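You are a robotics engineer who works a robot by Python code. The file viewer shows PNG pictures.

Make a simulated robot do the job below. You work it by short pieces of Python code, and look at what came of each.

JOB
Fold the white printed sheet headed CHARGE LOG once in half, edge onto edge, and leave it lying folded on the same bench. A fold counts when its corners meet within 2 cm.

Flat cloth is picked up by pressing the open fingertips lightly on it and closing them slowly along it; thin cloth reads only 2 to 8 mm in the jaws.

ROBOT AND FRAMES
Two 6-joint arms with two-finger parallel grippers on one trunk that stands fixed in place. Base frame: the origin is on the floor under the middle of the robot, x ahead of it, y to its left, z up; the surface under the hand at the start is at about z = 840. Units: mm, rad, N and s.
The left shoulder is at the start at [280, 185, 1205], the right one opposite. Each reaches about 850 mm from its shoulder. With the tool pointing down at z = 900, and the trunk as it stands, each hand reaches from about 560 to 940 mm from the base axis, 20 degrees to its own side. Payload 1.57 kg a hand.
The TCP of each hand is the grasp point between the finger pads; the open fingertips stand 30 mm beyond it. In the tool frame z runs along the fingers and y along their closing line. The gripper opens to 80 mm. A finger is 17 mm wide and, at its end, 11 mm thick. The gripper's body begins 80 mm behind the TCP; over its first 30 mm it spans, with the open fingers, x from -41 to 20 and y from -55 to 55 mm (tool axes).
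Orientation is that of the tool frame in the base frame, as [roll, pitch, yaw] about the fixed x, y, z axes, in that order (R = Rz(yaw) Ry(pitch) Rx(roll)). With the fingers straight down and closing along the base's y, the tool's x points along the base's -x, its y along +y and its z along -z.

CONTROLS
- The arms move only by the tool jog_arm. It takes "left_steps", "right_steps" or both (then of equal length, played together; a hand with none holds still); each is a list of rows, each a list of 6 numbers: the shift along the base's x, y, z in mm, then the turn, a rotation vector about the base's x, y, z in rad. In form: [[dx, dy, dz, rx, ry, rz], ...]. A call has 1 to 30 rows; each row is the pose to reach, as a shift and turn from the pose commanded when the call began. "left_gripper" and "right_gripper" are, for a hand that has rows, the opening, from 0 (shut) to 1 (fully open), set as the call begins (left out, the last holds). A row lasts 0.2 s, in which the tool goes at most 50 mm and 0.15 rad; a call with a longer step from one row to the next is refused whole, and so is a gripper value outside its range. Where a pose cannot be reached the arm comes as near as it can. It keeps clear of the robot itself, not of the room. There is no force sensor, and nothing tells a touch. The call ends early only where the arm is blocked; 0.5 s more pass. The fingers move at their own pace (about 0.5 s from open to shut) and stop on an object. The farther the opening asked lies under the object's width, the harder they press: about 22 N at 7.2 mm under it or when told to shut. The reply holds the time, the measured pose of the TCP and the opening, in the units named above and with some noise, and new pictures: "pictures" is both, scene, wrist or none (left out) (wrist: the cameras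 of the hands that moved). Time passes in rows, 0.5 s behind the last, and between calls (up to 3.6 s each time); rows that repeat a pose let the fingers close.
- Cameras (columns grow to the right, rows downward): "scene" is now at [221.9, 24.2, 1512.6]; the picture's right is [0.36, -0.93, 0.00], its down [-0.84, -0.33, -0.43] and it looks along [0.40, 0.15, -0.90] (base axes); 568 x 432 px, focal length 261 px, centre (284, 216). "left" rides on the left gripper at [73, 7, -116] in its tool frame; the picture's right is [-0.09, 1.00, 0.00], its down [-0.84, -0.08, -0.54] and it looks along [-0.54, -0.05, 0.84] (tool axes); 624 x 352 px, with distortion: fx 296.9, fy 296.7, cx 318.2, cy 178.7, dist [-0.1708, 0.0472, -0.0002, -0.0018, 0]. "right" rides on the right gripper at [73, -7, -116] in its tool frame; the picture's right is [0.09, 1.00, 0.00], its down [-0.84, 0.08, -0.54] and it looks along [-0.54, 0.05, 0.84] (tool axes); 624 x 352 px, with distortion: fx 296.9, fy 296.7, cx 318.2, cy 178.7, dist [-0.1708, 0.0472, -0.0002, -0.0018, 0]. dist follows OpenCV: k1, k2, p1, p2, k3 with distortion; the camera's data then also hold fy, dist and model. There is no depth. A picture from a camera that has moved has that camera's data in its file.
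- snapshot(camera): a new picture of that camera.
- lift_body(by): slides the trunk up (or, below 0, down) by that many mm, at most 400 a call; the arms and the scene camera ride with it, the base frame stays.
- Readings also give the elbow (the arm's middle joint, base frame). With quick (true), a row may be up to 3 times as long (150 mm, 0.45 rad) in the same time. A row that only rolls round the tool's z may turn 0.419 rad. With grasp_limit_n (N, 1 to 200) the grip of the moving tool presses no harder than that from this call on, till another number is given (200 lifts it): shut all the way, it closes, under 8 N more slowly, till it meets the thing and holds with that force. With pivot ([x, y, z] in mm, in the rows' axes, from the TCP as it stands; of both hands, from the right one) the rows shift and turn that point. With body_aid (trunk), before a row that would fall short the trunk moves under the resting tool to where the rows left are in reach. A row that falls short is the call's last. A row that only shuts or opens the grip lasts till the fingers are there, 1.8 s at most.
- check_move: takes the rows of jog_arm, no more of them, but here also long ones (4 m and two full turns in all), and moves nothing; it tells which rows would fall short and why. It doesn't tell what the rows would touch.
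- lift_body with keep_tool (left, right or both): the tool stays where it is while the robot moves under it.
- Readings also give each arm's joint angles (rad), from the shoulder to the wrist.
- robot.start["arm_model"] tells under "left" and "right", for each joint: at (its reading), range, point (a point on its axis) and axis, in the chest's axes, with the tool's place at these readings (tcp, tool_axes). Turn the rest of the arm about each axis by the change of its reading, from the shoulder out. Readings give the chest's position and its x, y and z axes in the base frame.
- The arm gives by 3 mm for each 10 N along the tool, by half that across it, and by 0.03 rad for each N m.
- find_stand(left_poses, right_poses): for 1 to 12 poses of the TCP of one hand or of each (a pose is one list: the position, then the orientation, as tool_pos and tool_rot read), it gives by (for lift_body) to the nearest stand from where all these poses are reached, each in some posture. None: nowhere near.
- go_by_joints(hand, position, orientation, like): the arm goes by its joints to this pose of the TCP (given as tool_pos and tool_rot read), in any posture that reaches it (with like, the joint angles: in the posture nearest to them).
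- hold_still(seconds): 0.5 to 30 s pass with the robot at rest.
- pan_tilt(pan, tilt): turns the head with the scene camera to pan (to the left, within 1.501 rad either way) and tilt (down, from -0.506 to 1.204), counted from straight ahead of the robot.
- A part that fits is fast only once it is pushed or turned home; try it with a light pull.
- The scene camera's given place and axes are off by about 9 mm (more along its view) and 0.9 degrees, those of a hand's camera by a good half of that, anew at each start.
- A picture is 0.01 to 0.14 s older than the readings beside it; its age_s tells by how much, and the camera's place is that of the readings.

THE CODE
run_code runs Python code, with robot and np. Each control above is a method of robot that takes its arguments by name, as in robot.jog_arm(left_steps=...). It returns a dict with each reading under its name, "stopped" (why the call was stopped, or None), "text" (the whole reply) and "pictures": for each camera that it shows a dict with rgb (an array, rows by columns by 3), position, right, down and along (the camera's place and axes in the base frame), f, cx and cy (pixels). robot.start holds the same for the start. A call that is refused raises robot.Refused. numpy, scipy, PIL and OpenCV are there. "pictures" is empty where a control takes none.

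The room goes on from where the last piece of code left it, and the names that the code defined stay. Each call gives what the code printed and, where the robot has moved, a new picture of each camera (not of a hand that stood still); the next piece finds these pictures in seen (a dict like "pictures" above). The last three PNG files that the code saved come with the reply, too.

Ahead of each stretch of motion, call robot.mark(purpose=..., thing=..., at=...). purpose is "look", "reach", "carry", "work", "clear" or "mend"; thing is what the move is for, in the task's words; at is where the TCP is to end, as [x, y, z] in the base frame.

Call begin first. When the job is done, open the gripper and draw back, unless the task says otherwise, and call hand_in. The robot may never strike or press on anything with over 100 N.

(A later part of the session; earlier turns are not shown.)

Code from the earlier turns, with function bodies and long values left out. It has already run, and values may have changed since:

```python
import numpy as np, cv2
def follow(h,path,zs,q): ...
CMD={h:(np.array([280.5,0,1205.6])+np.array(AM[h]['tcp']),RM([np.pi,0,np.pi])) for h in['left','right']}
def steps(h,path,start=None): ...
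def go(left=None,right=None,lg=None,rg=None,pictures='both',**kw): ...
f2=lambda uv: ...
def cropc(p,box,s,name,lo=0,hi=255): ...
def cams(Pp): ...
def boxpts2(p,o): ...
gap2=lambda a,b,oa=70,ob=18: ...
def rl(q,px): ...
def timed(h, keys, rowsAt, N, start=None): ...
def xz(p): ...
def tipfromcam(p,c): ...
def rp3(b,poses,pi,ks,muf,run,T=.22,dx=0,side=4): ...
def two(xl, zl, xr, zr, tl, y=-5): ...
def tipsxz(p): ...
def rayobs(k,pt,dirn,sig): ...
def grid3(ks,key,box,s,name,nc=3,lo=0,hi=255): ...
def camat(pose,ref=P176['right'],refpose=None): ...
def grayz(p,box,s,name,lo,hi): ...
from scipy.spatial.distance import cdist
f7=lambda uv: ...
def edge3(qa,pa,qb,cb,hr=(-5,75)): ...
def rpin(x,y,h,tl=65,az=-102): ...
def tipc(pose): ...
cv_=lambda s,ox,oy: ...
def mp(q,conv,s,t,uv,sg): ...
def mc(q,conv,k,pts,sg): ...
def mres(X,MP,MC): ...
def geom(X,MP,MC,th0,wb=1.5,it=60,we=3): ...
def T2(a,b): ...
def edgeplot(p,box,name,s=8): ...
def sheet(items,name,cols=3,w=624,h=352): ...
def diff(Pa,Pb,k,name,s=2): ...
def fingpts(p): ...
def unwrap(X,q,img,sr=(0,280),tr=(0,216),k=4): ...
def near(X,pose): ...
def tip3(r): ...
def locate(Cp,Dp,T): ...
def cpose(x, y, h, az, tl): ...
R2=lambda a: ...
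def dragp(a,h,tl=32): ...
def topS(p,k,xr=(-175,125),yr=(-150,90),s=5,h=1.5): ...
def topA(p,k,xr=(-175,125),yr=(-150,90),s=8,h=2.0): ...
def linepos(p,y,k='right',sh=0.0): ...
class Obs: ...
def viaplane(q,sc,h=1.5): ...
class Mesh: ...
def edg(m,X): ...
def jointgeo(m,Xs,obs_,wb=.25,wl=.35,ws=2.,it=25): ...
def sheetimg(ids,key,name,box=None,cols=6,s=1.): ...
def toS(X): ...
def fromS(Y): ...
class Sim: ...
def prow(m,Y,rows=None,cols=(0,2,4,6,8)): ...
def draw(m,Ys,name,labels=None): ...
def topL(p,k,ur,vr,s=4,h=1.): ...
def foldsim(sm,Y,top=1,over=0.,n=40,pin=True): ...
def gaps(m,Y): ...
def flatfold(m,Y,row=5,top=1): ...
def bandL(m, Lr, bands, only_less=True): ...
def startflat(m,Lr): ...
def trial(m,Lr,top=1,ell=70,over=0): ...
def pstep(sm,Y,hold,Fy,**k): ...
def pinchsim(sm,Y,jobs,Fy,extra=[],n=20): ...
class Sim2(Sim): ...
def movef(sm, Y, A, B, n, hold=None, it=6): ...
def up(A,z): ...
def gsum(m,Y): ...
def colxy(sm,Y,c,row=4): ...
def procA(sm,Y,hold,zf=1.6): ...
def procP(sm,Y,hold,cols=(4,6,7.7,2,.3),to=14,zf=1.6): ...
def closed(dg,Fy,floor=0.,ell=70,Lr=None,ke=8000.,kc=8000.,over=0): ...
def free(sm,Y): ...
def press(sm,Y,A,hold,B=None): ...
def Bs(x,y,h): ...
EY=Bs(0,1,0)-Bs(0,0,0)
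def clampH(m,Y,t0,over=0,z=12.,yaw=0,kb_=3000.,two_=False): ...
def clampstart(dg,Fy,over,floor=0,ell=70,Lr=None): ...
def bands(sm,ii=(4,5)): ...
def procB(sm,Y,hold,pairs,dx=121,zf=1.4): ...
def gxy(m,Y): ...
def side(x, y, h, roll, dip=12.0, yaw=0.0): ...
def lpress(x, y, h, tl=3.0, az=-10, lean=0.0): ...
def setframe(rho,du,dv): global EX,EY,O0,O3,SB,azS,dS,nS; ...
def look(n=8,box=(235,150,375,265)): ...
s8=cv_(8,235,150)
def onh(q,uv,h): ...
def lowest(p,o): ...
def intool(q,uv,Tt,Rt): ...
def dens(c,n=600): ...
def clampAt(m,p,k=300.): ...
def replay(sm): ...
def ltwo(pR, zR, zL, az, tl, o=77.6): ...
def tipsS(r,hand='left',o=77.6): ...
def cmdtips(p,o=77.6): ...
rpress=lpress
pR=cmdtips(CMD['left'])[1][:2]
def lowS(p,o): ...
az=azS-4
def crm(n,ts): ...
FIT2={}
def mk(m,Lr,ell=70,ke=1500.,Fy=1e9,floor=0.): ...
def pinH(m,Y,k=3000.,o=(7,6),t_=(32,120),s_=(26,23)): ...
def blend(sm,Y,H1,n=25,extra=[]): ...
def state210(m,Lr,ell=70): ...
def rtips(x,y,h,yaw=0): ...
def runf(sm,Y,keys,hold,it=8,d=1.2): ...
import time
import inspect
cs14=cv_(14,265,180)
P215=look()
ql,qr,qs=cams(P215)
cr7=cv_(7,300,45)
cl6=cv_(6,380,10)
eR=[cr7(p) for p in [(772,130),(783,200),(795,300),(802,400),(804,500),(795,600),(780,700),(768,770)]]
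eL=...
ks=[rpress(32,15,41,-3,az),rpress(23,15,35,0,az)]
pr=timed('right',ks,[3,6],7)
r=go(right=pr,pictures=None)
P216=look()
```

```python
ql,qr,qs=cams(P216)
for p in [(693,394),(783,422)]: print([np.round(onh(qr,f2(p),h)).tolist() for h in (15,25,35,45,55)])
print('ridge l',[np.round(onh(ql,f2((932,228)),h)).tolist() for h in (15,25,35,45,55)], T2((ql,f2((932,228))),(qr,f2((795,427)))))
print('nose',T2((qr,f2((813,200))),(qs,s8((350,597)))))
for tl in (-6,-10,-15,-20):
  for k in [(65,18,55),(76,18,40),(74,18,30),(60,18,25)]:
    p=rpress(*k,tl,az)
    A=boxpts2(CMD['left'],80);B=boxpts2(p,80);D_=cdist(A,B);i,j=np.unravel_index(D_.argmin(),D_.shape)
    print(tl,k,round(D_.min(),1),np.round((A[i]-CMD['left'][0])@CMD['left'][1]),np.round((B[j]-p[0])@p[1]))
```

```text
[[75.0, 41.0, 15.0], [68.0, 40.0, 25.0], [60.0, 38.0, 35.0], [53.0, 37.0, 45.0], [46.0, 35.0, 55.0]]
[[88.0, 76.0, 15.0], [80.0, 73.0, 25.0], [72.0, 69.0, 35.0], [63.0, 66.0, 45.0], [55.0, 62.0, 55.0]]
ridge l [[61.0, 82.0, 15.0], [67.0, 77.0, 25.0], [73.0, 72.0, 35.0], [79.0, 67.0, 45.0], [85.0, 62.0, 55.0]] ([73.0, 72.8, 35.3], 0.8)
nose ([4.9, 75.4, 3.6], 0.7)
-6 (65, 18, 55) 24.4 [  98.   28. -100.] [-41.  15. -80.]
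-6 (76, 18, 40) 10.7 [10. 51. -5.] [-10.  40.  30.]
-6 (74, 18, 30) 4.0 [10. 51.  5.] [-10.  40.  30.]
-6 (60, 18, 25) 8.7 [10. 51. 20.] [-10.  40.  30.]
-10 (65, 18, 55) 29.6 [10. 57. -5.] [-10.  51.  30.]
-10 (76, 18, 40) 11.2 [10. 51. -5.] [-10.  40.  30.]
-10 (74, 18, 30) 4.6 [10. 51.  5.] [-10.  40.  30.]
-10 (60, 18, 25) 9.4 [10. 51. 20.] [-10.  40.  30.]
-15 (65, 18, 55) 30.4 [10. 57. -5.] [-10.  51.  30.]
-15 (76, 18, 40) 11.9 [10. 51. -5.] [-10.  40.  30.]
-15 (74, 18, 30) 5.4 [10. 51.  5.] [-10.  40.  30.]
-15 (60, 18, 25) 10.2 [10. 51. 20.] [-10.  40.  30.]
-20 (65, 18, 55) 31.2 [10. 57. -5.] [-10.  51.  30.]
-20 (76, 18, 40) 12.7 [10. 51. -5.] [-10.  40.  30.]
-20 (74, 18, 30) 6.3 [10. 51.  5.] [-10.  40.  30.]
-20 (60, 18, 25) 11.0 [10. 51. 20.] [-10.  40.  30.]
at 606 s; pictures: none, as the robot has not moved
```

```python
ks=[rpress(33,16,55,-2,az),rpress(55,18,66,-5,az),rpress(77,19,55,-8,az)]
pr=timed('right',ks,[2,4,7],8)
print(steps('right',pr),min(gap2(CMD['left'],p,80,80) for p in pr))
fq=follow('right',pr,1274.8,np.array(r['right_joints'] if 'right_joints' in r else [-0.785, 1.049, 0.0, 1.873, 0.03, 0.218, 0.272]))
for q,e in fq: print(np.round(q,2),np.round(e,2))
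robot.mark(purpose='mend',thing='left part of the fold of the CHARGE LOG sheet',at=[float(v) for v in pr[-1][0]])
r=go(right=pr,pictures=None)
P217=look();print(tipsS(r,'right'))
```

```text
(np.float64(12.140812116163133), 0.026250695371212017) 17.11543889913998
[-0.79  1.02  0.    1.88 -0.02  0.22  0.33] 0.0
[-0.79  1.    0.    1.89 -0.05  0.22  0.36] 0.0
[-0.79  0.98  0.    1.88 -0.09  0.22  0.4 ] 0.0
[-0.8   0.98  0.    1.86 -0.13  0.22  0.44] 0.0
[-0.8   0.99  0.    1.85 -0.16  0.21  0.47] 0.0
[-0.8   1.    0.    1.83 -0.2   0.19  0.51] 0.0
[-0.79  1.03  0.    1.81 -0.24  0.18  0.55] 0.0
[-0.79  1.03  0.    1.81 -0.24  0.18  0.55] 0.0
t 607.7 stopped None chest [279.1, 0.1, 1274.8]
left tip [ 32.76 -68.3    7.71] err [ 0.75 -1.31  2.93] rot err mrad [ 1.51  3.23 -5.12] open 79.9 q [0.093, 1.574, 0.0, 1.042, 0.396, 1.389, 0.248]
right tip [ 34.72 -51.96  56.79] err [0.29 0.3  1.79] rot err mrad [ 8.37 -1.67  4.53] open 80.0 q [-0.789, 1.021, 0.0, 1.81, -0.188, 0.178, 0.487]
[[71.7, 64.4, 56.0], [65.9, -24.0, 55.2]]
at 608 s; pictures: scene, right, scene.png, left.png, right.png
```

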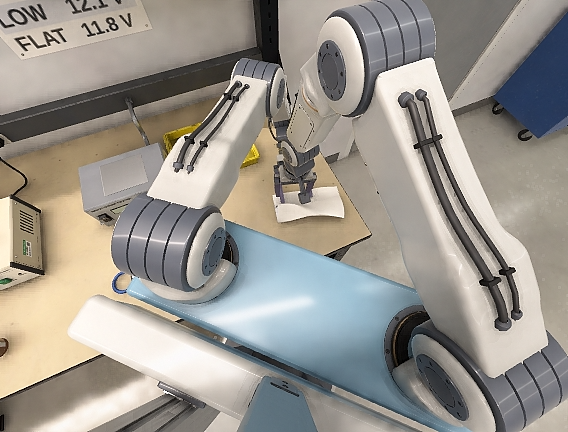

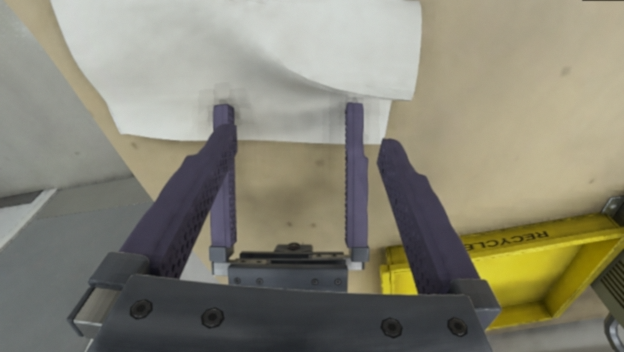

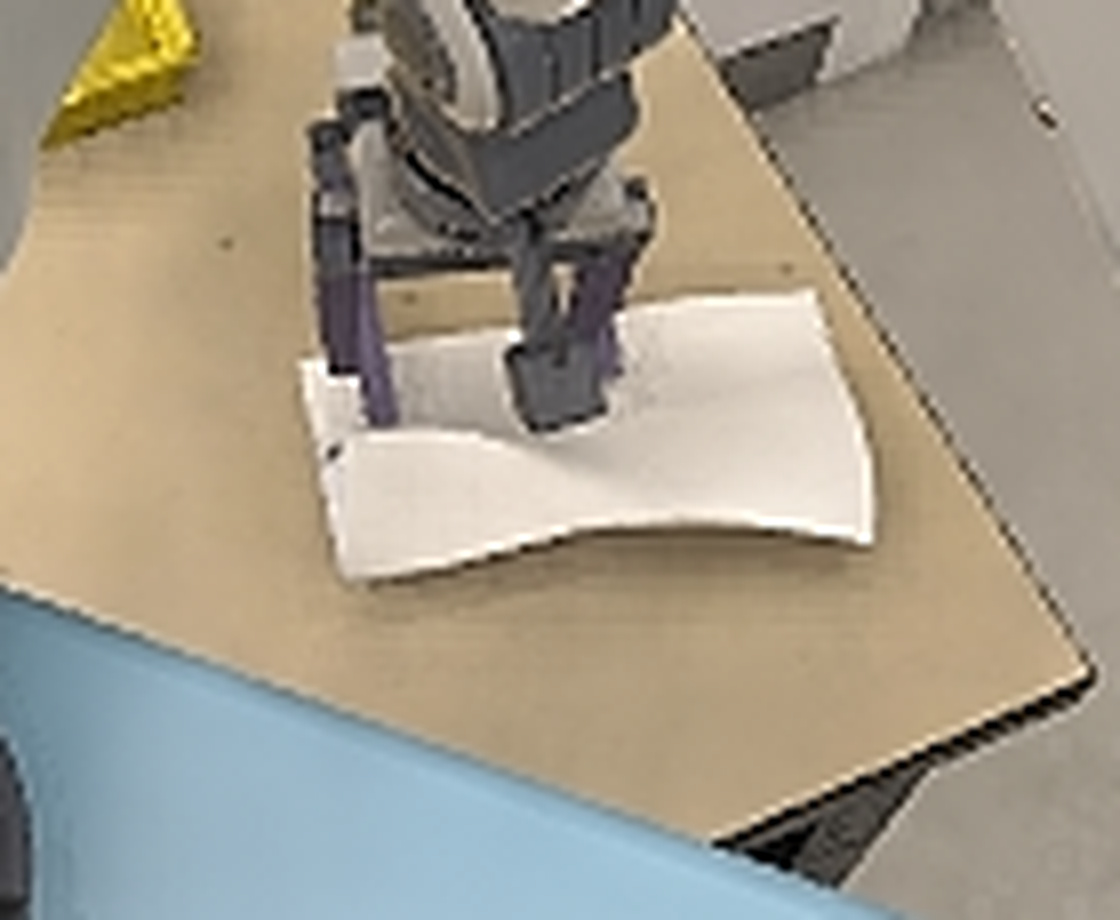

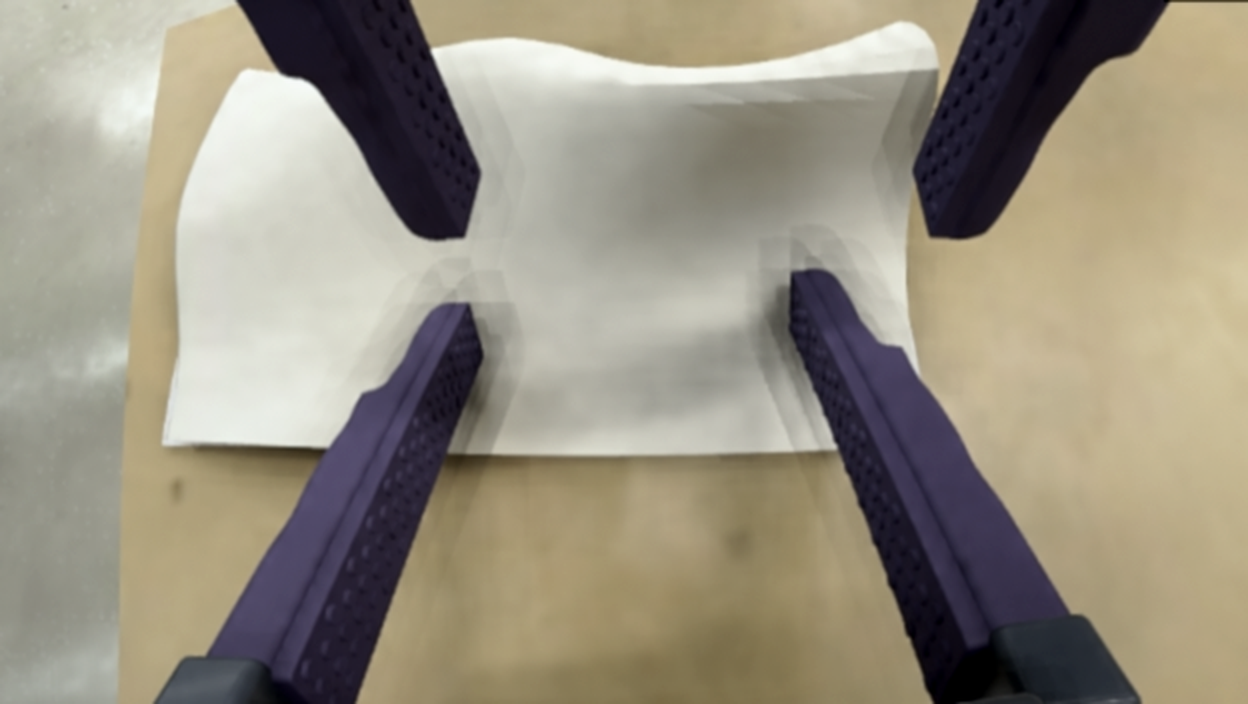

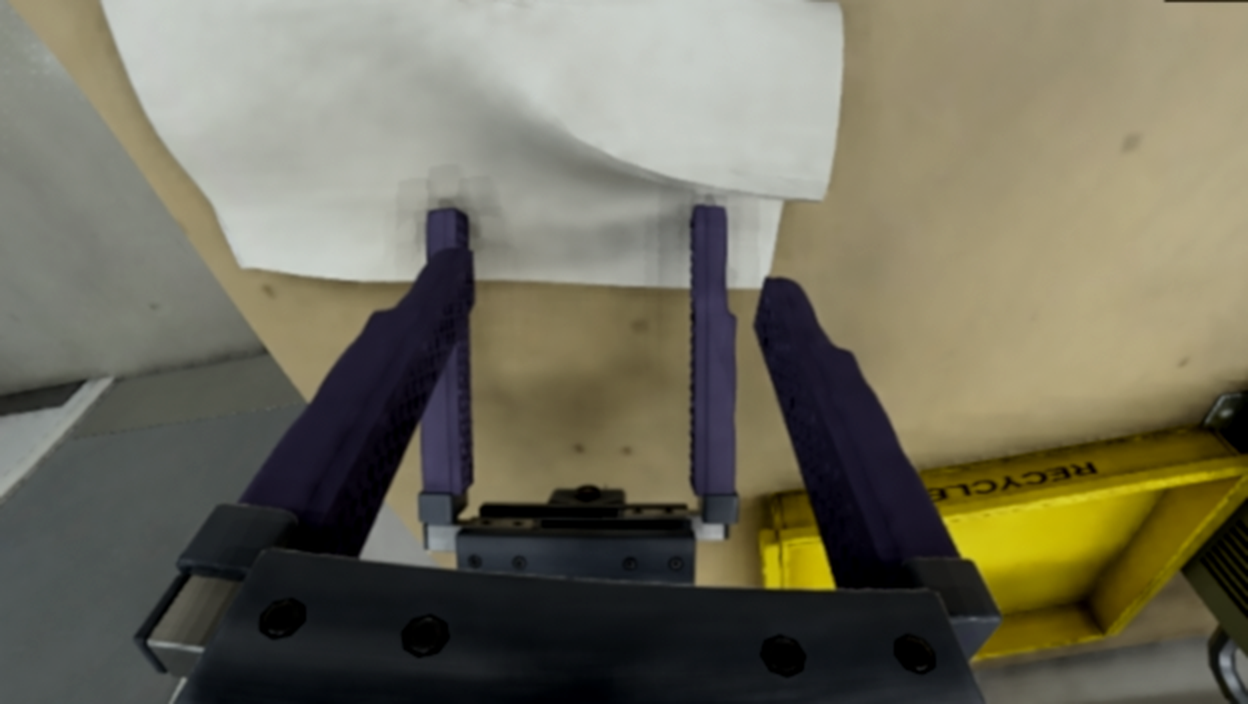

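```python
ql,qr,qs=cams(P217)
eR=[f2(p) for p in [(840,4),(843,40),(842,80),(838,130),(832,170),(826,199)]]
eL=[f2(p) for p in [(900,21),(918,26),(932,42),(938,70),(936,100),(926,140),(915,180),(908,230),(907,290),(913,350)]]
for p,o in zip(eR,edge3(qr,eR,ql,dens(eL),hr=(-5,80))): print('R',np.round(p),o)
for p in eL: print([np.round(onh(ql,p,h)).tolist() for h in (5,15,25,35,45,55,65)])
print()
for p in eR: print([np.round(onh(qr,p,h)).tolist() for h in (5,15,25,35,45,55,65)])
print('nose',T2((qr,eR[0]),(qs,s8((350,582)))))
print('crest',T2((qr,eR[-1]),(qs,s8((347,436)))))
```

```text
R [420.   2.] []
R [421.  20.] []
R [421.  40.] []
R [419.  65.] [[40.6, 82.1, 24.0], [30.9, 71.6, 52.9]]
R [416.  85.] [[46.1, 76.4, 42.0], [39.5, 70.6, 58.0]]
R [413.  99.] [[49.0, 71.9, 54.8], [46.8, 70.1, 59.5]]
[[-26.0, 96.0, 5.0], [-14.0, 90.0, 15.0], [-3.0, 85.0, 25.0], [9.0, 79.0, 35.0], [21.0, 73.0, 45.0], [32.0, 68.0, 55.0], [44.0, 62.0, 65.0]]
[[-24.0, 102.0, 5.0], [-12.0, 96.0, 15.0], [-1.0, 90.0, 25.0], [11.0, 84.0, 35.0], [22.0, 78.0, 45.0], [34.0, 71.0, 55.0], [45.0, 65.0, 65.0]]
[[-16.0, 105.0, 5.0], [-5.0, 98.0, 15.0], [6.0, 92.0, 25.0], [17.0, 86.0, 35.0], [28.0, 80.0, 45.0], [39.0, 73.0, 55.0], [50.0, 67.0, 65.0]]
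[[-3.0, 104.0, 5.0], [7.0, 97.0, 15.0], [17.0, 91.0, 25.0], [27.0, 85.0, 35.0], [37.0, 79.0, 45.0], [47.0, 72.0, 55.0], [57.0, 66.0, 65.0]]
[[10.0, 100.0, 5.0], [19.0, 94.0, 15.0], [28.0, 88.0, 25.0], [37.0, 82.0, 35.0], [46.0, 76.0, 45.0], [55.0, 70.0, 55.0], [64.0, 64.0, 65.0]]
[[25.0, 93.0, 5.0], [33.0, 87.0, 15.0], [41.0, 82.0, 25.0], [49.0, 76.0, 35.0], [57.0, 71.0, 45.0], [65.0, 65.0, 55.0], [73.0, 60.0, 65.0]]
[[39.0, 86.0, 5.0], [46.0, 81.0, 15.0], [53.0, 76.0, 25.0], [60.0, 71.0, 35.0], [67.0, 66.0, 45.0], [74.0, 61.0, 55.0], [82.0, 56.0, 65.0]]
[[56.0, 80.0, 5.0], [62.0, 76.0, 15.0], [68.0, 71.0, 25.0], [73.0, 67.0, 35.0], [79.0, 62.0, 45.0], [85.0, 58.0, 55.0], [91.0, 53.0, 65.0]]
[[74.0, 76.0, 5.0], [78.0, 72.0, 15.0], [83.0, 68.0, 25.0], [88.0, 64.0, 35.0], [92.0, 59.0, 45.0], [97.0, 55.0, 55.0], [101.0, 51.0, 65.0]]
[[91.0, 75.0, 5.0], [94.0, 71.0, 15.0], [98.0, 67.0, 25.0], [101.0, 62.0, 35.0], [104.0, 58.0, 45.0], [108.0, 54.0, 55.0], [111.0, 50.0, 65.0]]

[[8.0, 81.0, 5.0], [7.0, 78.0, 15.0], [5.0, 75.0, 25.0], [4.0, 72.0, 35.0], [3.0, 69.0, 45.0], [1.0, 65.0, 55.0], [0.0, 62.0, 65.0]]
[[18.0, 84.0, 5.0], [16.0, 81.0, 15.0], [15.0, 78.0, 25.0], [13.0, 74.0, 35.0], [11.0, 71.0, 45.0], [9.0, 68.0, 55.0], [7.0, 64.0, 65.0]]
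[[30.0, 87.0, 5.0], [28.0, 83.0, 15.0], [26.0, 80.0, 25.0], [23.0, 76.0, 35.0], [20.0, 73.0, 45.0], [18.0, 69.0, 55.0], [16.0, 66.0, 65.0]]
[[47.0, 89.0, 5.0], [44.0, 85.0, 15.0], [40.0, 82.0, 25.0], [37.0, 78.0, 35.0], [34.0, 74.0, 45.0], [30.0, 71.0, 55.0], [27.0, 67.0, 65.0]]
[[61.0, 90.0, 5.0], [57.0, 86.0, 15.0], [53.0, 83.0, 25.0], [49.0, 79.0, 35.0], [45.0, 75.0, 45.0], [41.0, 72.0, 55.0], [37.0, 68.0, 65.0]]
[[72.0, 90.0, 5.0], [68.0, 86.0, 15.0], [63.0, 83.0, 25.0], [58.0, 79.0, 35.0], [54.0, 76.0, 45.0], [49.0, 72.0, 55.0], [44.0, 68.0, 65.0]]
nose ([5.1, 76.0, 19.0], 1.3)
crest ([44.6, 69.0, 61.9], 1.0)
at 608 s; pictures: none, as the robot has not moved
```

```python
ks=[rpress(71,18,36,-7,az),rpress(62,17,25,-6,az),rpress(48,16,22,-4,az),rpress(36,15,20,-2,az)]
pr=timed('right',ks,[2,4,7,10],11)
print(steps('right',pr),min(gap2(CMD['left'],p,80,80) for p in pr))
robot.mark(purpose='work',thing='left part of the fold of the CHARGE LOG sheet',at=[float(v) for v in pr[-1][0]])
r=go(right=pr,pictures=None)
P218=look();print(tipsS(r,'right'))
```

```text
(np.float64(10.880334966875642), 0.012025818605635306) 7.626679514861793
t 610.3 stopped None chest [279.1, 0.1, 1274.8]
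left tip [ 30.98 -66.45   7.4 ] err [-0.87  0.62  2.43] rot err mrad [ 2.15 11.23 -1.33] open 79.7 q [0.093, 1.574, 0.0, 1.045, 0.398, 1.391, 0.246]
right tip [ -4.21 -49.79  19.43] err [ 2.12 -1.65 -0.58] rot err mrad [ 2.21 -9.04 -6.49] open 79.7 q [-0.782, 1.1, 0.0, 1.827, -0.042, 0.175, 0.347]
[[33.6, 58.7, 19.3], [26.8, -29.6, 18.9]]
at 610 s; pictures: scene, right, scene.png, left.png, right.png
```

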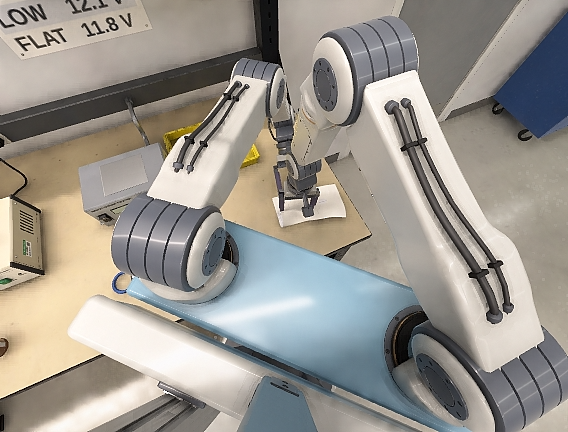

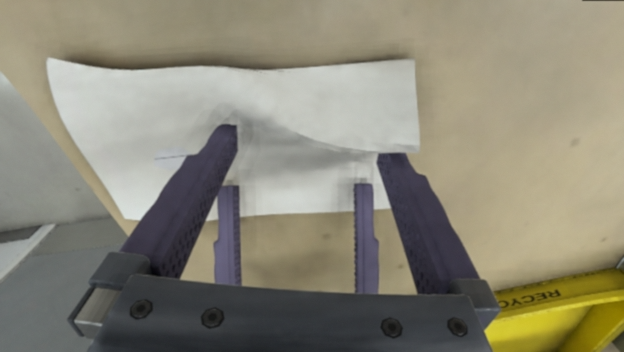

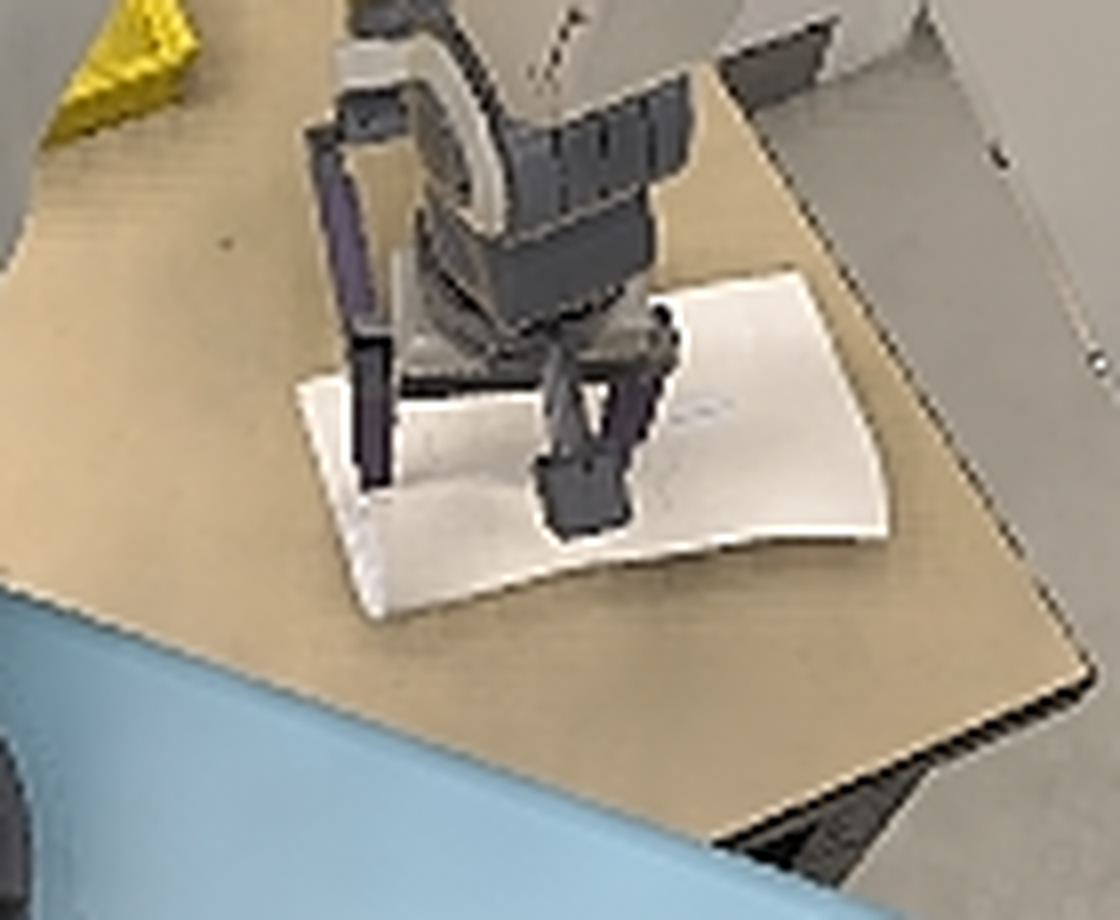

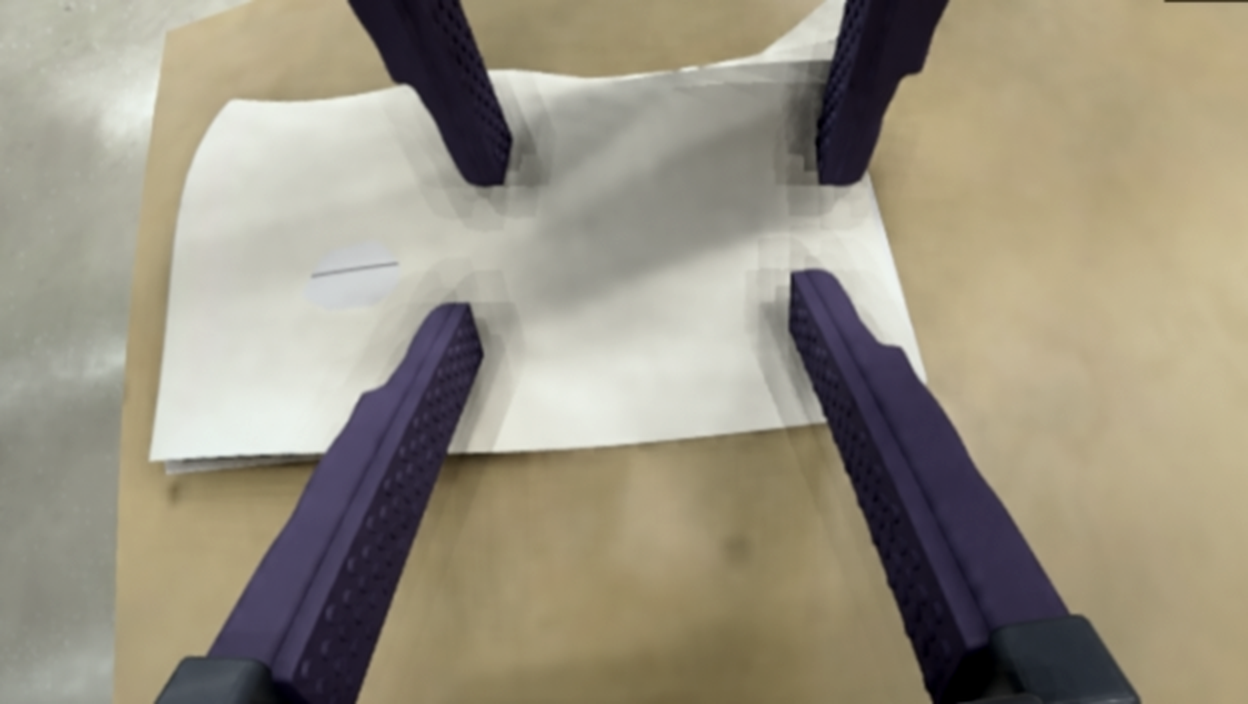

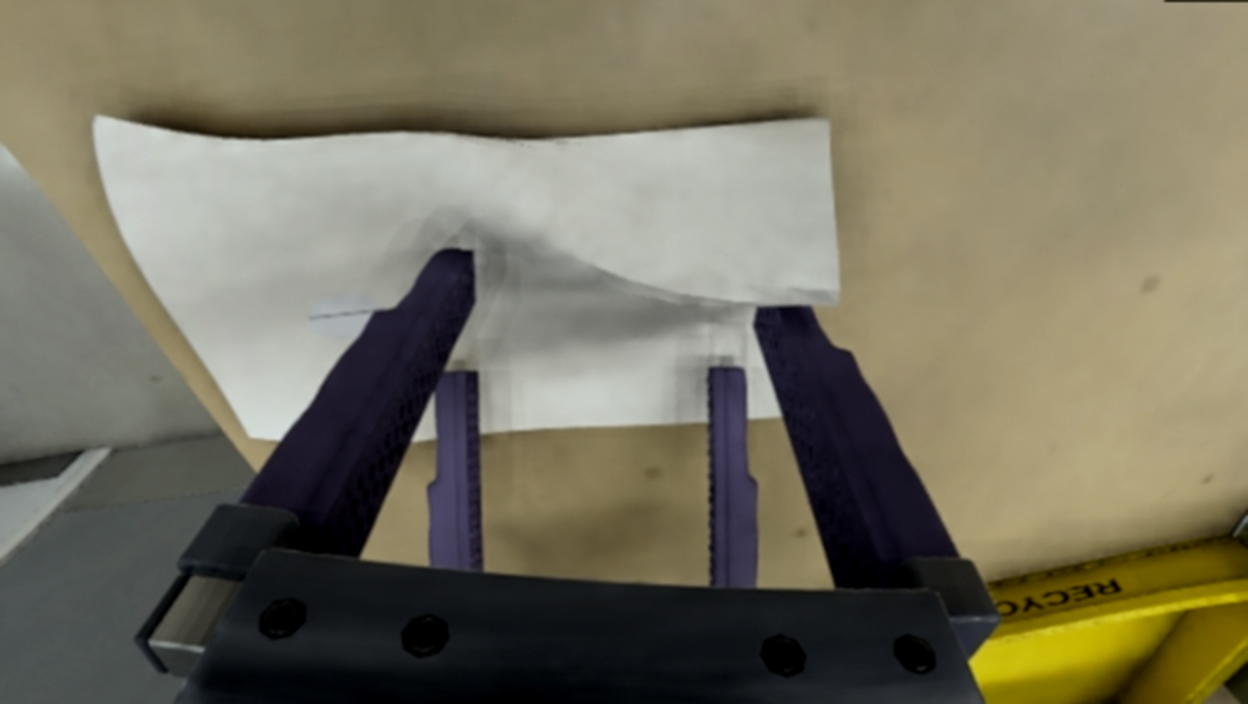

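```python
ql,qr,qs=cams(P218)
print('C',T2((ql,f2((150,460))),(qs,s8((797,271)))),'B',onh(ql,f2((167,474)),1))
print('D',onh(qs,s8((298,385)),3))
print('far edge',[np.round(onh(ql,f2(p),3),1).tolist() for p in [(460,454),(640,444),(822,423)]])
print('left edge',[np.round(onh(ql,f2(p),3),1).tolist() for p in [(927,380),(900,280),(868,178)]])
print('nose L',T2((qr,f2((829,119))),(qs,s8((380,618)))),'ridge',T2((qr,f2((838,303))),(qs,s8((362,497)))))
print('nose R',T2((qr,f2((97,115))),(qs,s8((887,538)))))
for p in [(250,138),(400,131),(540,140),(700,127)]: print([np.round(onh(qr,f2(p),h)).tolist() for h in (5,15,25,35)])
cropc(P218['scene'],(265,175,355,235),14,'s.png',130,255)
print([k for k in Sim2.__dict__], Sim2.__mro__)
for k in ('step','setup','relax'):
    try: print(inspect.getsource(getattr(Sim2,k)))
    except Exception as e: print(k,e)
print(FIT2['cr',9,1].__class__, len(FIT2['cr',9,1]))
```

```text
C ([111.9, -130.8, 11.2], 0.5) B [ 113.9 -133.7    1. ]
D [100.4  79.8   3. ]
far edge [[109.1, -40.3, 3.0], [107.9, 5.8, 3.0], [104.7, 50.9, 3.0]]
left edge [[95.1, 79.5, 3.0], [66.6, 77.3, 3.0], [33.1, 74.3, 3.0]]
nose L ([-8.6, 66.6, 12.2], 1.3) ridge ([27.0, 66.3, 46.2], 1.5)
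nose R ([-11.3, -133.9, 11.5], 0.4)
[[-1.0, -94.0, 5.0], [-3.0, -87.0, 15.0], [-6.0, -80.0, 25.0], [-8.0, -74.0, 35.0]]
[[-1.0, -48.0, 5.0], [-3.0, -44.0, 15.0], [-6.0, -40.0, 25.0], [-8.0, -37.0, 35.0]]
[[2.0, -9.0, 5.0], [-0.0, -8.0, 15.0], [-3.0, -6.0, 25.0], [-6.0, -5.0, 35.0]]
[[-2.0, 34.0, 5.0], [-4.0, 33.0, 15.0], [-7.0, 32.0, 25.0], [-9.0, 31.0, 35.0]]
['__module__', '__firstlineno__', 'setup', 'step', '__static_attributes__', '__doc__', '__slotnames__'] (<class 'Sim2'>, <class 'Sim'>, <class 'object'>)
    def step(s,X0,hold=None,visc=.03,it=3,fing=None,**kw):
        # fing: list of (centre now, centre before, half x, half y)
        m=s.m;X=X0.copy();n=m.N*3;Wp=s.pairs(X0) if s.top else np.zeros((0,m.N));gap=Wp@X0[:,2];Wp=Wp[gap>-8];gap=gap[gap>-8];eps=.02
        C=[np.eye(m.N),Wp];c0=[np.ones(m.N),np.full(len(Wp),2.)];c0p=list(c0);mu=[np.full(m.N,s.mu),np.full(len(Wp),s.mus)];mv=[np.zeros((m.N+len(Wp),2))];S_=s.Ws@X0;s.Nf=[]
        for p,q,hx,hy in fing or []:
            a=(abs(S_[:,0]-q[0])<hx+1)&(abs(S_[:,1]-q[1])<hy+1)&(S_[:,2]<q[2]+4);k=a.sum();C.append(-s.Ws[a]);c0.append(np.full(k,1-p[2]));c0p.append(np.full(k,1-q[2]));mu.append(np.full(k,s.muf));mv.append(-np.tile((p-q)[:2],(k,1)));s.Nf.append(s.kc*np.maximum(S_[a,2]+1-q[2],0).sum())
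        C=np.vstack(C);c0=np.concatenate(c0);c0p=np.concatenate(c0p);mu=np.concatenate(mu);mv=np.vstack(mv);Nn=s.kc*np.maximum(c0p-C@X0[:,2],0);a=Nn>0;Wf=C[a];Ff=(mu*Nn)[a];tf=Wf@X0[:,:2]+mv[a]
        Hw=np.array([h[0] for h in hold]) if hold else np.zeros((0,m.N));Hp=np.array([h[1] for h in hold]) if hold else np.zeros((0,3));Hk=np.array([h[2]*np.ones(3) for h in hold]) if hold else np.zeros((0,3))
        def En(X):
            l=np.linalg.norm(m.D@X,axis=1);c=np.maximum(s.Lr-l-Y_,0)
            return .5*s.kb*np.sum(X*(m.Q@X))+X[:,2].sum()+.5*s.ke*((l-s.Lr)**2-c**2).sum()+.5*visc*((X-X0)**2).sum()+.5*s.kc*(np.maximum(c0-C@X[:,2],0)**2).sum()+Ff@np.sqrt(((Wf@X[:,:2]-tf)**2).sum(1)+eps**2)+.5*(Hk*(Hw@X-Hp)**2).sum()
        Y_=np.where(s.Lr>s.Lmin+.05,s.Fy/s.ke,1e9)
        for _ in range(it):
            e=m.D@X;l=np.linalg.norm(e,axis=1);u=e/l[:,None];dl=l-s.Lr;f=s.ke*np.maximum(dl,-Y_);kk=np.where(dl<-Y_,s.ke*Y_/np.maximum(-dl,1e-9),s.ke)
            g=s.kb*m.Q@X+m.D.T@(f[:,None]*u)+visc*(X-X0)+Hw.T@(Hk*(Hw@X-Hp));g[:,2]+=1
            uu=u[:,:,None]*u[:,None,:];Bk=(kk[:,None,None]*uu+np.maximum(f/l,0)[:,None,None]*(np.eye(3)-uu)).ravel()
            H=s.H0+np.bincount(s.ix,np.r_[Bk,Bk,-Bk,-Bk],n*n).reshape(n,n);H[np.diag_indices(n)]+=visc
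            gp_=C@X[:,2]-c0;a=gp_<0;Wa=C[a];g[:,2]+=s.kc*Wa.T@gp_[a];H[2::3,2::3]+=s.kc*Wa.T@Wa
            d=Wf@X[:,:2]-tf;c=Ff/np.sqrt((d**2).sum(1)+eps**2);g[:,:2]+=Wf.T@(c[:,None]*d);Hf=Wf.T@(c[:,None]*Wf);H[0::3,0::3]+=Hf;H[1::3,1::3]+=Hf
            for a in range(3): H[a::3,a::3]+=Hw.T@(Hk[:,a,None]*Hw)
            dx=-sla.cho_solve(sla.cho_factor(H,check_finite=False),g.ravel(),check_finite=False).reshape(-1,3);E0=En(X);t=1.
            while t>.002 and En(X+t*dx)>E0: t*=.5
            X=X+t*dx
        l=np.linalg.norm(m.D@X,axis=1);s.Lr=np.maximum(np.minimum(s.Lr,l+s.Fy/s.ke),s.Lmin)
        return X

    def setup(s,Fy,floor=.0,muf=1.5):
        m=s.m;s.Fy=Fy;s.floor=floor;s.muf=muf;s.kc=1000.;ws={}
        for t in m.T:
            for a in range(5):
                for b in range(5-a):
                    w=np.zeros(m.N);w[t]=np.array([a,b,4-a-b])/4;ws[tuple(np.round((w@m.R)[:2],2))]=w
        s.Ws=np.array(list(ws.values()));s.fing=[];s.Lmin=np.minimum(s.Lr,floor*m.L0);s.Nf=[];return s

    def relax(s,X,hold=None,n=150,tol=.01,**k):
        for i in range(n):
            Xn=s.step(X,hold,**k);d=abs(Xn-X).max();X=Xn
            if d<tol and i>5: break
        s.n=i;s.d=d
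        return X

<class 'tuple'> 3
at 610 s; pictures: s.png
```

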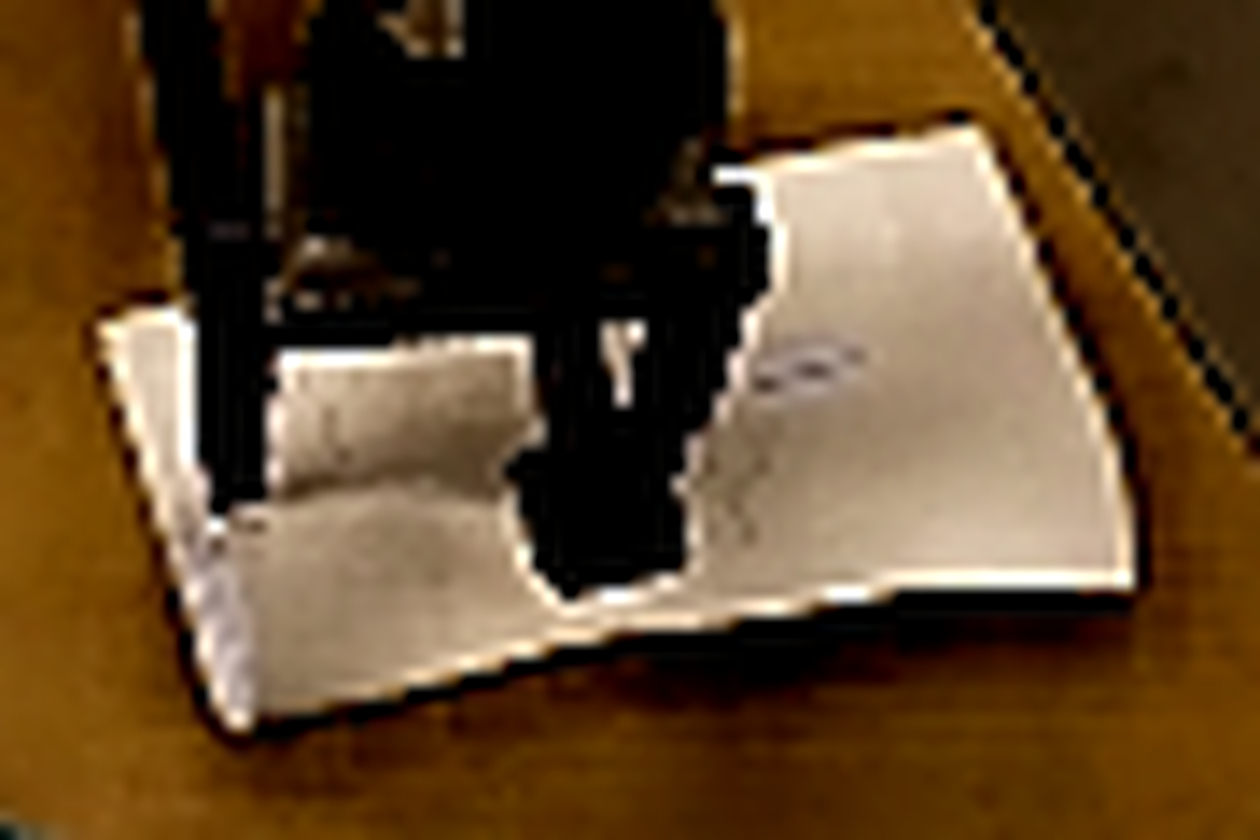

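```python
F=FIT2['cr',9,1];print([type(x) for x in F])
m=[x for x in F if hasattr(x,'ni')][0]
arrs=[x for x in F if isinstance(x,np.ndarray)];print([a.shape for a in arrs], m.ni,m.nj,len(m.L0))
Lr0=[a for a in arrs if a.shape==m.L0.shape][0]
t0=time.time();sm,Y0,hold=state210(m,Lr0);print(time.time()-t0)
G=Y0.reshape(m.ni,m.nj,3)
np.set_printoptions(linewidth=200,suppress=True)
for j in range(m.nj): print(j,[tuple(np.round(p).astype(int).tolist()) for p in G[:,j]])
for k,(l,l0) in enumerate(zip(Lr0,m.L0)):
    if l0-l>1.5:
        ij=np.nonzero(m.D[k])[0];print([divmod(int(i),m.nj) for i in ij],round(l0,1),round(l-l0,1))
draw(m,[Y0],'sim.png')
```

```text
[<class 'Mesh'>, <class 'list'>, <class 'numpy.ndarray'>]
[(158,)] 9 7 158
1.3503227233886719
0 [(108, 79, 1), (74, 80, 1), (39, 80, 1), (5, 80, 7), (-5, 80, 38), (29, 79, 38), (63, 76, 31), (81, 79, 3), (115, 79, 3)]
1 [(108, 43, 1), (73, 43, 1), (39, 44, 1), (5, 44, 8), (-6, 44, 35), (27, 43, 37), (54, 42, 23), (80, 43, 3), (114, 43, 3)]
2 [(107, 7, 1), (73, 7, 1), (39, 8, 2), (7, 9, 6), (-7, 9, 33), (25, 8, 35), (49, 8, 18), (80, 7, 3), (114, 7, 3)]
3 [(108, -29, 1), (73, -29, 1), (40, -28, 1), (8, -27, 6), (-5, -27, 34), (21, -28, 32), (49, -28, 20), (79, -29, 3), (113, -29, 3)]
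4 [(108, -65, 1), (73, -65, 1), (39, -65, 1), (5, -63, 7), (-3, -62, 36), (24, -61, 46), (52, -63, 26), (79, -65, 4), (114, -65, 3)]
5 [(107, -102, 1), (72, -102, 1), (38, -101, 2), (3, -99, 7), (-2, -98, 36), (21, -96, 39), (47, -99, 22), (79, -101, 8), (113, -101, 4)]
6 [(106, -138, 1), (71, -138, 1), (36, -136, 1), (6, -131, 1), (-9, -130, 22), (14, -131, 41), (45, -134, 24), (78, -136, 12), (112, -136, 7)]
[(1, 3), (2, 3)] 34.9 -1.5
[(2, 2), (3, 2)] 34.9 -3.2
[(2, 3), (3, 3)] 34.9 -2.8
[(2, 4), (3, 3)] 50.1 -1.6
[(3, 5), (3, 6)] 36.0 -2.7
[(2, 6), (3, 6)] 34.9 -4.9
[(3, 0), (4, 0)] 34.9 -2.6
[(3, 1), (4, 0)] 50.1 -2.8
[(3, 1), (4, 1)] 34.9 -5.5
[(3, 2), (4, 1)] 50.1 -2.6
[(3, 2), (4, 2)] 34.9 -4.7
[(3, 3), (4, 2)] 50.1 -2.5
[(3, 3), (4, 3)] 34.9 -4.0
[(3, 4), (4, 3)] 50.1 -4.2
[(3, 4), (4, 4)] 34.9 -4.8
[(3, 5), (4, 4)] 50.1 -3.1
[(3, 5), (4, 5)] 34.9 -5.7
[(3, 6), (4, 6)] 34.9 -8.8
[(4, 1), (5, 1)] 34.9 -1.6
[(4, 2), (5, 1)] 50.1 -1.9
[(4, 2), (5, 2)] 34.9 -3.4
[(4, 3), (5, 2)] 50.1 -4.3
[(4, 3), (5, 3)] 34.9 -8.7
[(4, 4), (5, 3)] 50.1 -8.1
[(4, 4), (5, 4)] 34.9 -6.6
[(4, 5), (5, 4)] 50.1 -4.3
[(4, 5), (5, 5)] 34.9 -12.5
[(4, 6), (5, 5)] 50.1 -2.1
[(4, 6), (5, 6)] 34.9 -5.5
[(5, 1), (6, 1)] 34.9 -4.3
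[(5, 2), (6, 1)] 50.1 -3.7
[(5, 2), (6, 2)] 34.9 -5.3
[(5, 3), (6, 2)] 50.1 -2.2
[(5, 3), (6, 3)] 34.9 -4.1
[(5, 5), (6, 4)] 50.1 -2.9
[(5, 5), (6, 5)] 34.9 -3.4
[(6, 1), (7, 1)] 34.9 -2.5
at 610 s; pictures: sim.png
```

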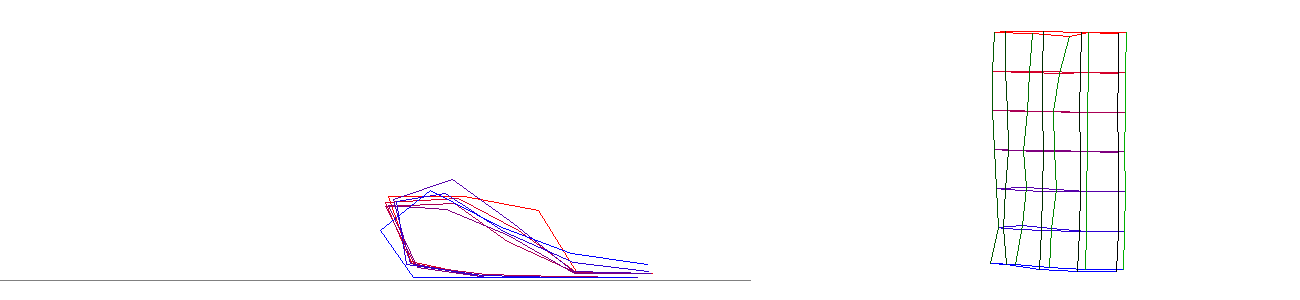

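```python
ql,qr,qs=cams(P218)
for nm,q in zip('lrs',(ql,qr,qs)): print(nm,np.round(xz(rl(q,(300,170))[0])))
eL=[f2(p) for p in [(232,99),(300,101),(360,94),(410,84),(495,69),(540,72),(590,77),(650,72),(700,63),(762,52),(795,28),(828,1)]]
eR=[f2(p) for p in [(97,115),(150,127),(200,135),(250,138),(330,135),(400,131),(470,135),(540,140),(620,134),(700,127),(770,122),(829,119),(832,200),(838,303)]]
for p,o in zip(eL,edge3(ql,eL,qr,dens(eR),hr=(-5,80))): print('L',np.round(p),o)
cropc(P218['right'],(230,40,450,220),5,'r.png',150,225)
cropc(P218['left'],(300,0,480,130),6,'l.png',120,255)
cropc(P216['right'],(230,70,450,250),5,'r2.png',150,225)
```

```text
l [137.  17. 147.]
r [-41.  15. 169.]
s [-309.  123.  745.]
L [116.  49.] []
L [150.  50.] [[-5.6, -103.0, 16.0]]
L [180.  47.] [[-3.6, -80.1, 16.8]]
L [205.  42.] [[-3.6, -62.4, 17.8]]
L [247.  34.] [[-3.6, -34.3, 19.4]]
L [270.  36.] [[-2.2, -20.7, 17.6]]
L [295.  38.] [[-0.6, -5.8, 15.2]]
L [325.  36.] [[-1.7, 12.2, 14.1]]
L [350.  31.] [[-3.5, 27.4, 14.7]]
L [381.  26.] [[-6.0, 46.3, 15.5]]
L [397.  14.] [[-8.6, 55.9, 21.8]]
L [414.   0.] [[-0.7, 61.5, 37.5]]
at 610 s; pictures: r.png, l.png, r2.png
```

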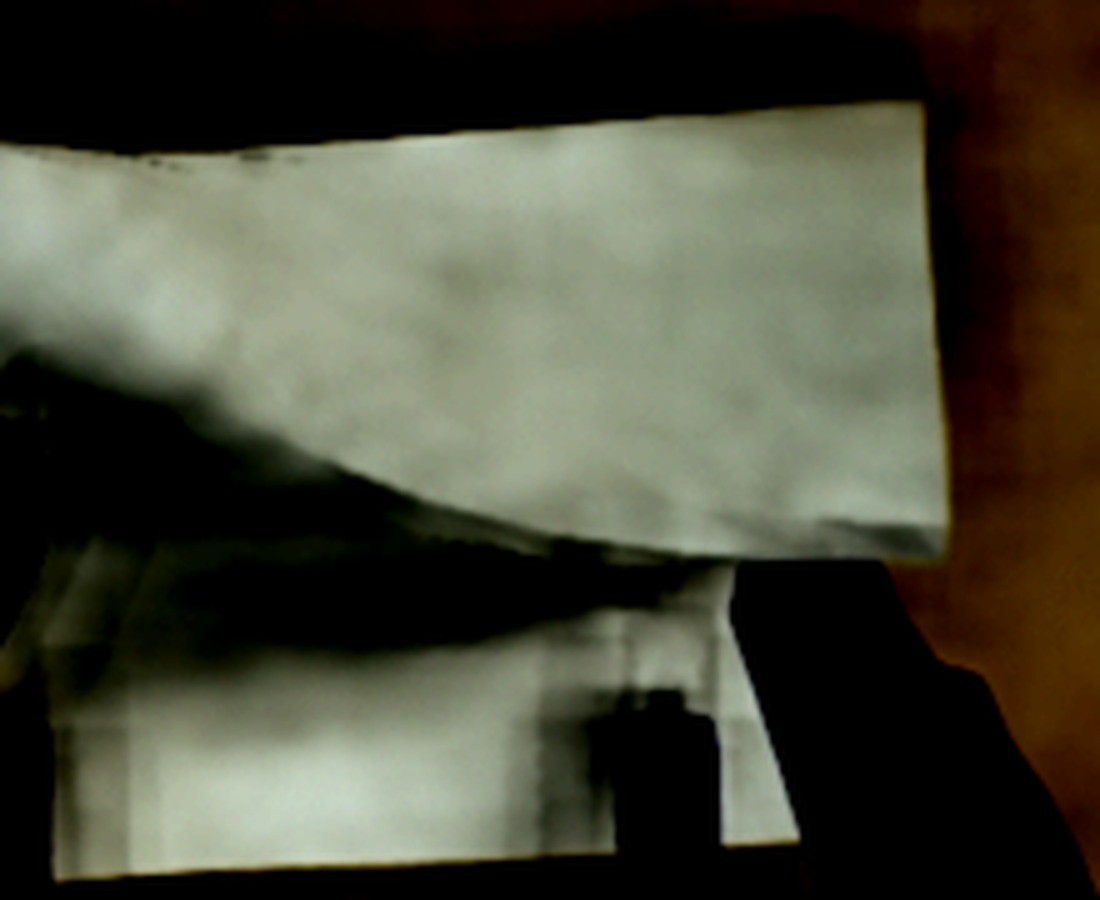

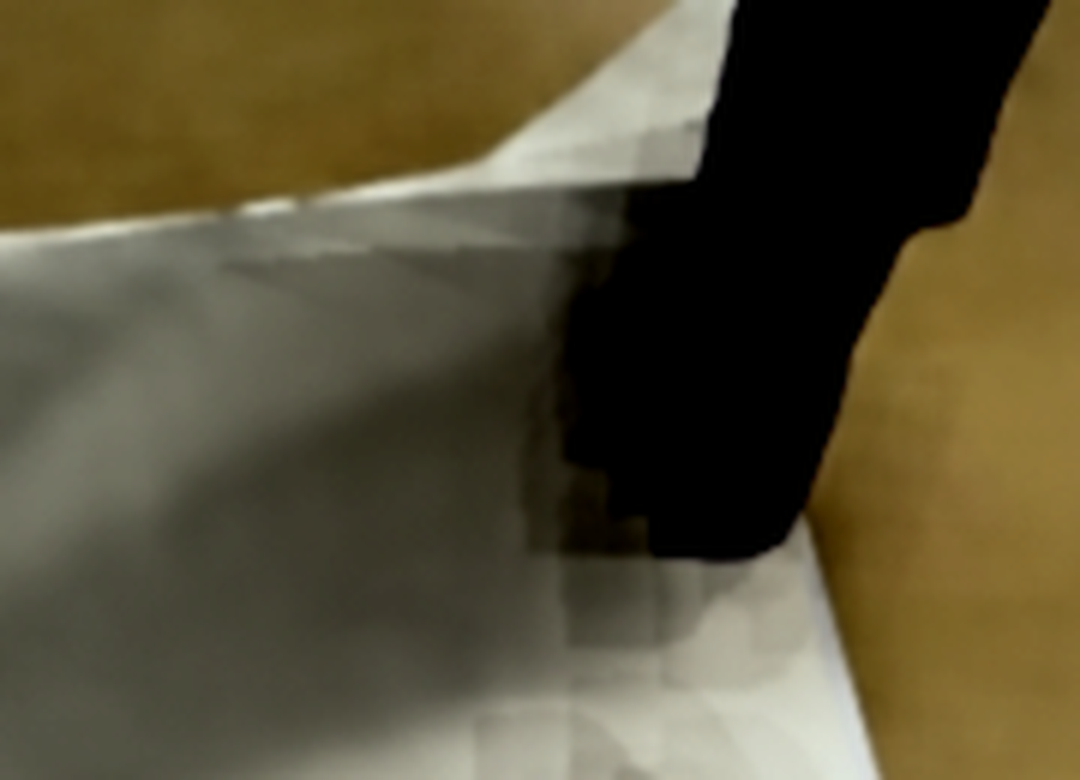

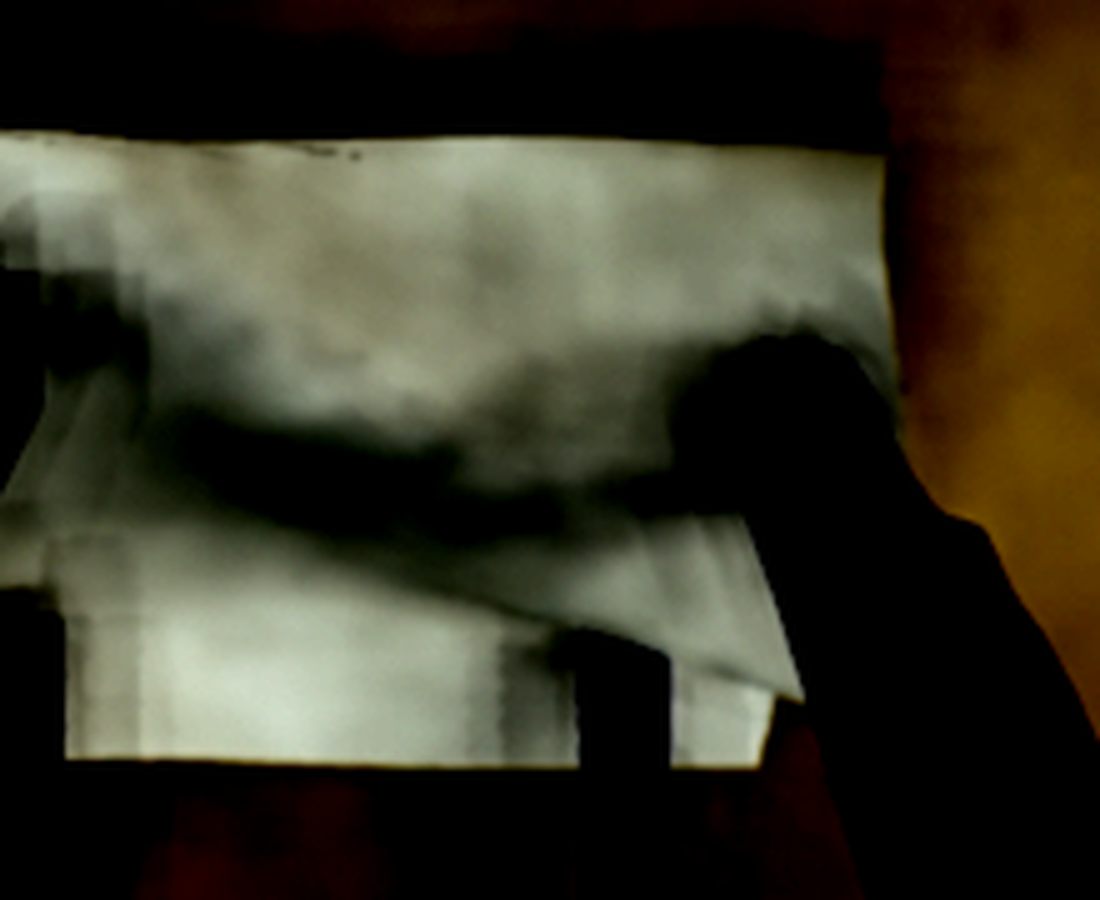

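```python
print([k for k in r.keys()])
print('left tips',tipsS(r,'left'),'cmd',cmdtips(CMD['left']))
def redge(x,y,h,tl,lean,az_=None):
    # right hand; (x,y,h): lower back edge of its left fingertip
    p=rpress(0,0,0,tl,az if az_ is None else az_,lean);R=p[1]
    c=max([R@np.array([8.5,sg*45.5,30]) for sg in(1,-1)],key=lambda a:a@EY)
    return (Bs(x,y,h)-c,R)
print(xz(CMD['right'][0]+CMD['right'][1]@np.array([8.5,45.5,30])),xz(CMD['right'][0]+CMD['right'][1]@np.array([8.5,-45.5,30])))
arc=lambda R_,a:(69-R_*np.cos(np.radians(a)),3+R_*np.sin(np.radians(a)))
ks=[redge(36,57,30,-1,-5),redge(35,55,43,0,-10)]
for R_,a in [(55,42),(56,30),(57,20)]:
    x,h=arc(R_,a);print(round(x,1),round(h,1));ks.append(redge(x,54,h,2,-12))
pr=timed('right',ks,[2,4,7,10,13],14)
pl=timed('left',[ltwo(pR,-2.5,-5,-9,52)],[3],14)
print(steps('right',pr),min(gap2(a,b,80,80) for a,b in zip(pl,pr)))
fq=follow('right',pr,1274.8,np.array(r['right_joints']))
for q,e in fq: print(np.round(q,2),np.round(e,2))
print(cmdtips(pr[-1]),cmdtips(pl[-1]))
```

```text
['stopped', 'text', 'time', 'left_tool_pos', 'left_tool_rot', 'left_opening', 'left_joint angles', 'left_elbow', 'right_tool_pos', 'right_tool_rot', 'right_opening', 'right_joint angles', 'right_elbow', "right joints allow a turn about the tool's z of", 'trunk travel left (down, up)', 'chest position', 'chest axes', 'head pan, tilt', 'pictures']
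left tips [[79.7, 49.2, 0.7], [83.6, -39.4, 0.6]] cmd [[80.9, 48.7, -2.0], [84.9, -39.8, -2.0]]
[538.1 313.6 860. ] [595.6 243.  860. ]
28.1 39.8
20.5 31.0
15.4 22.5
(np.float64(10.159407050965866), 0.0495274395312105) 21.901612660831486
Traceback (most recent call last):
  File "code683", line 16, in <module>
    fq=follow('right',pr,1274.8,np.array(r['right_joints']))
                                         ~^^^^^^^^^^^^^^^^
KeyError: 'right_joints'
at 610 s; pictures: none, as the robot has not moved
```

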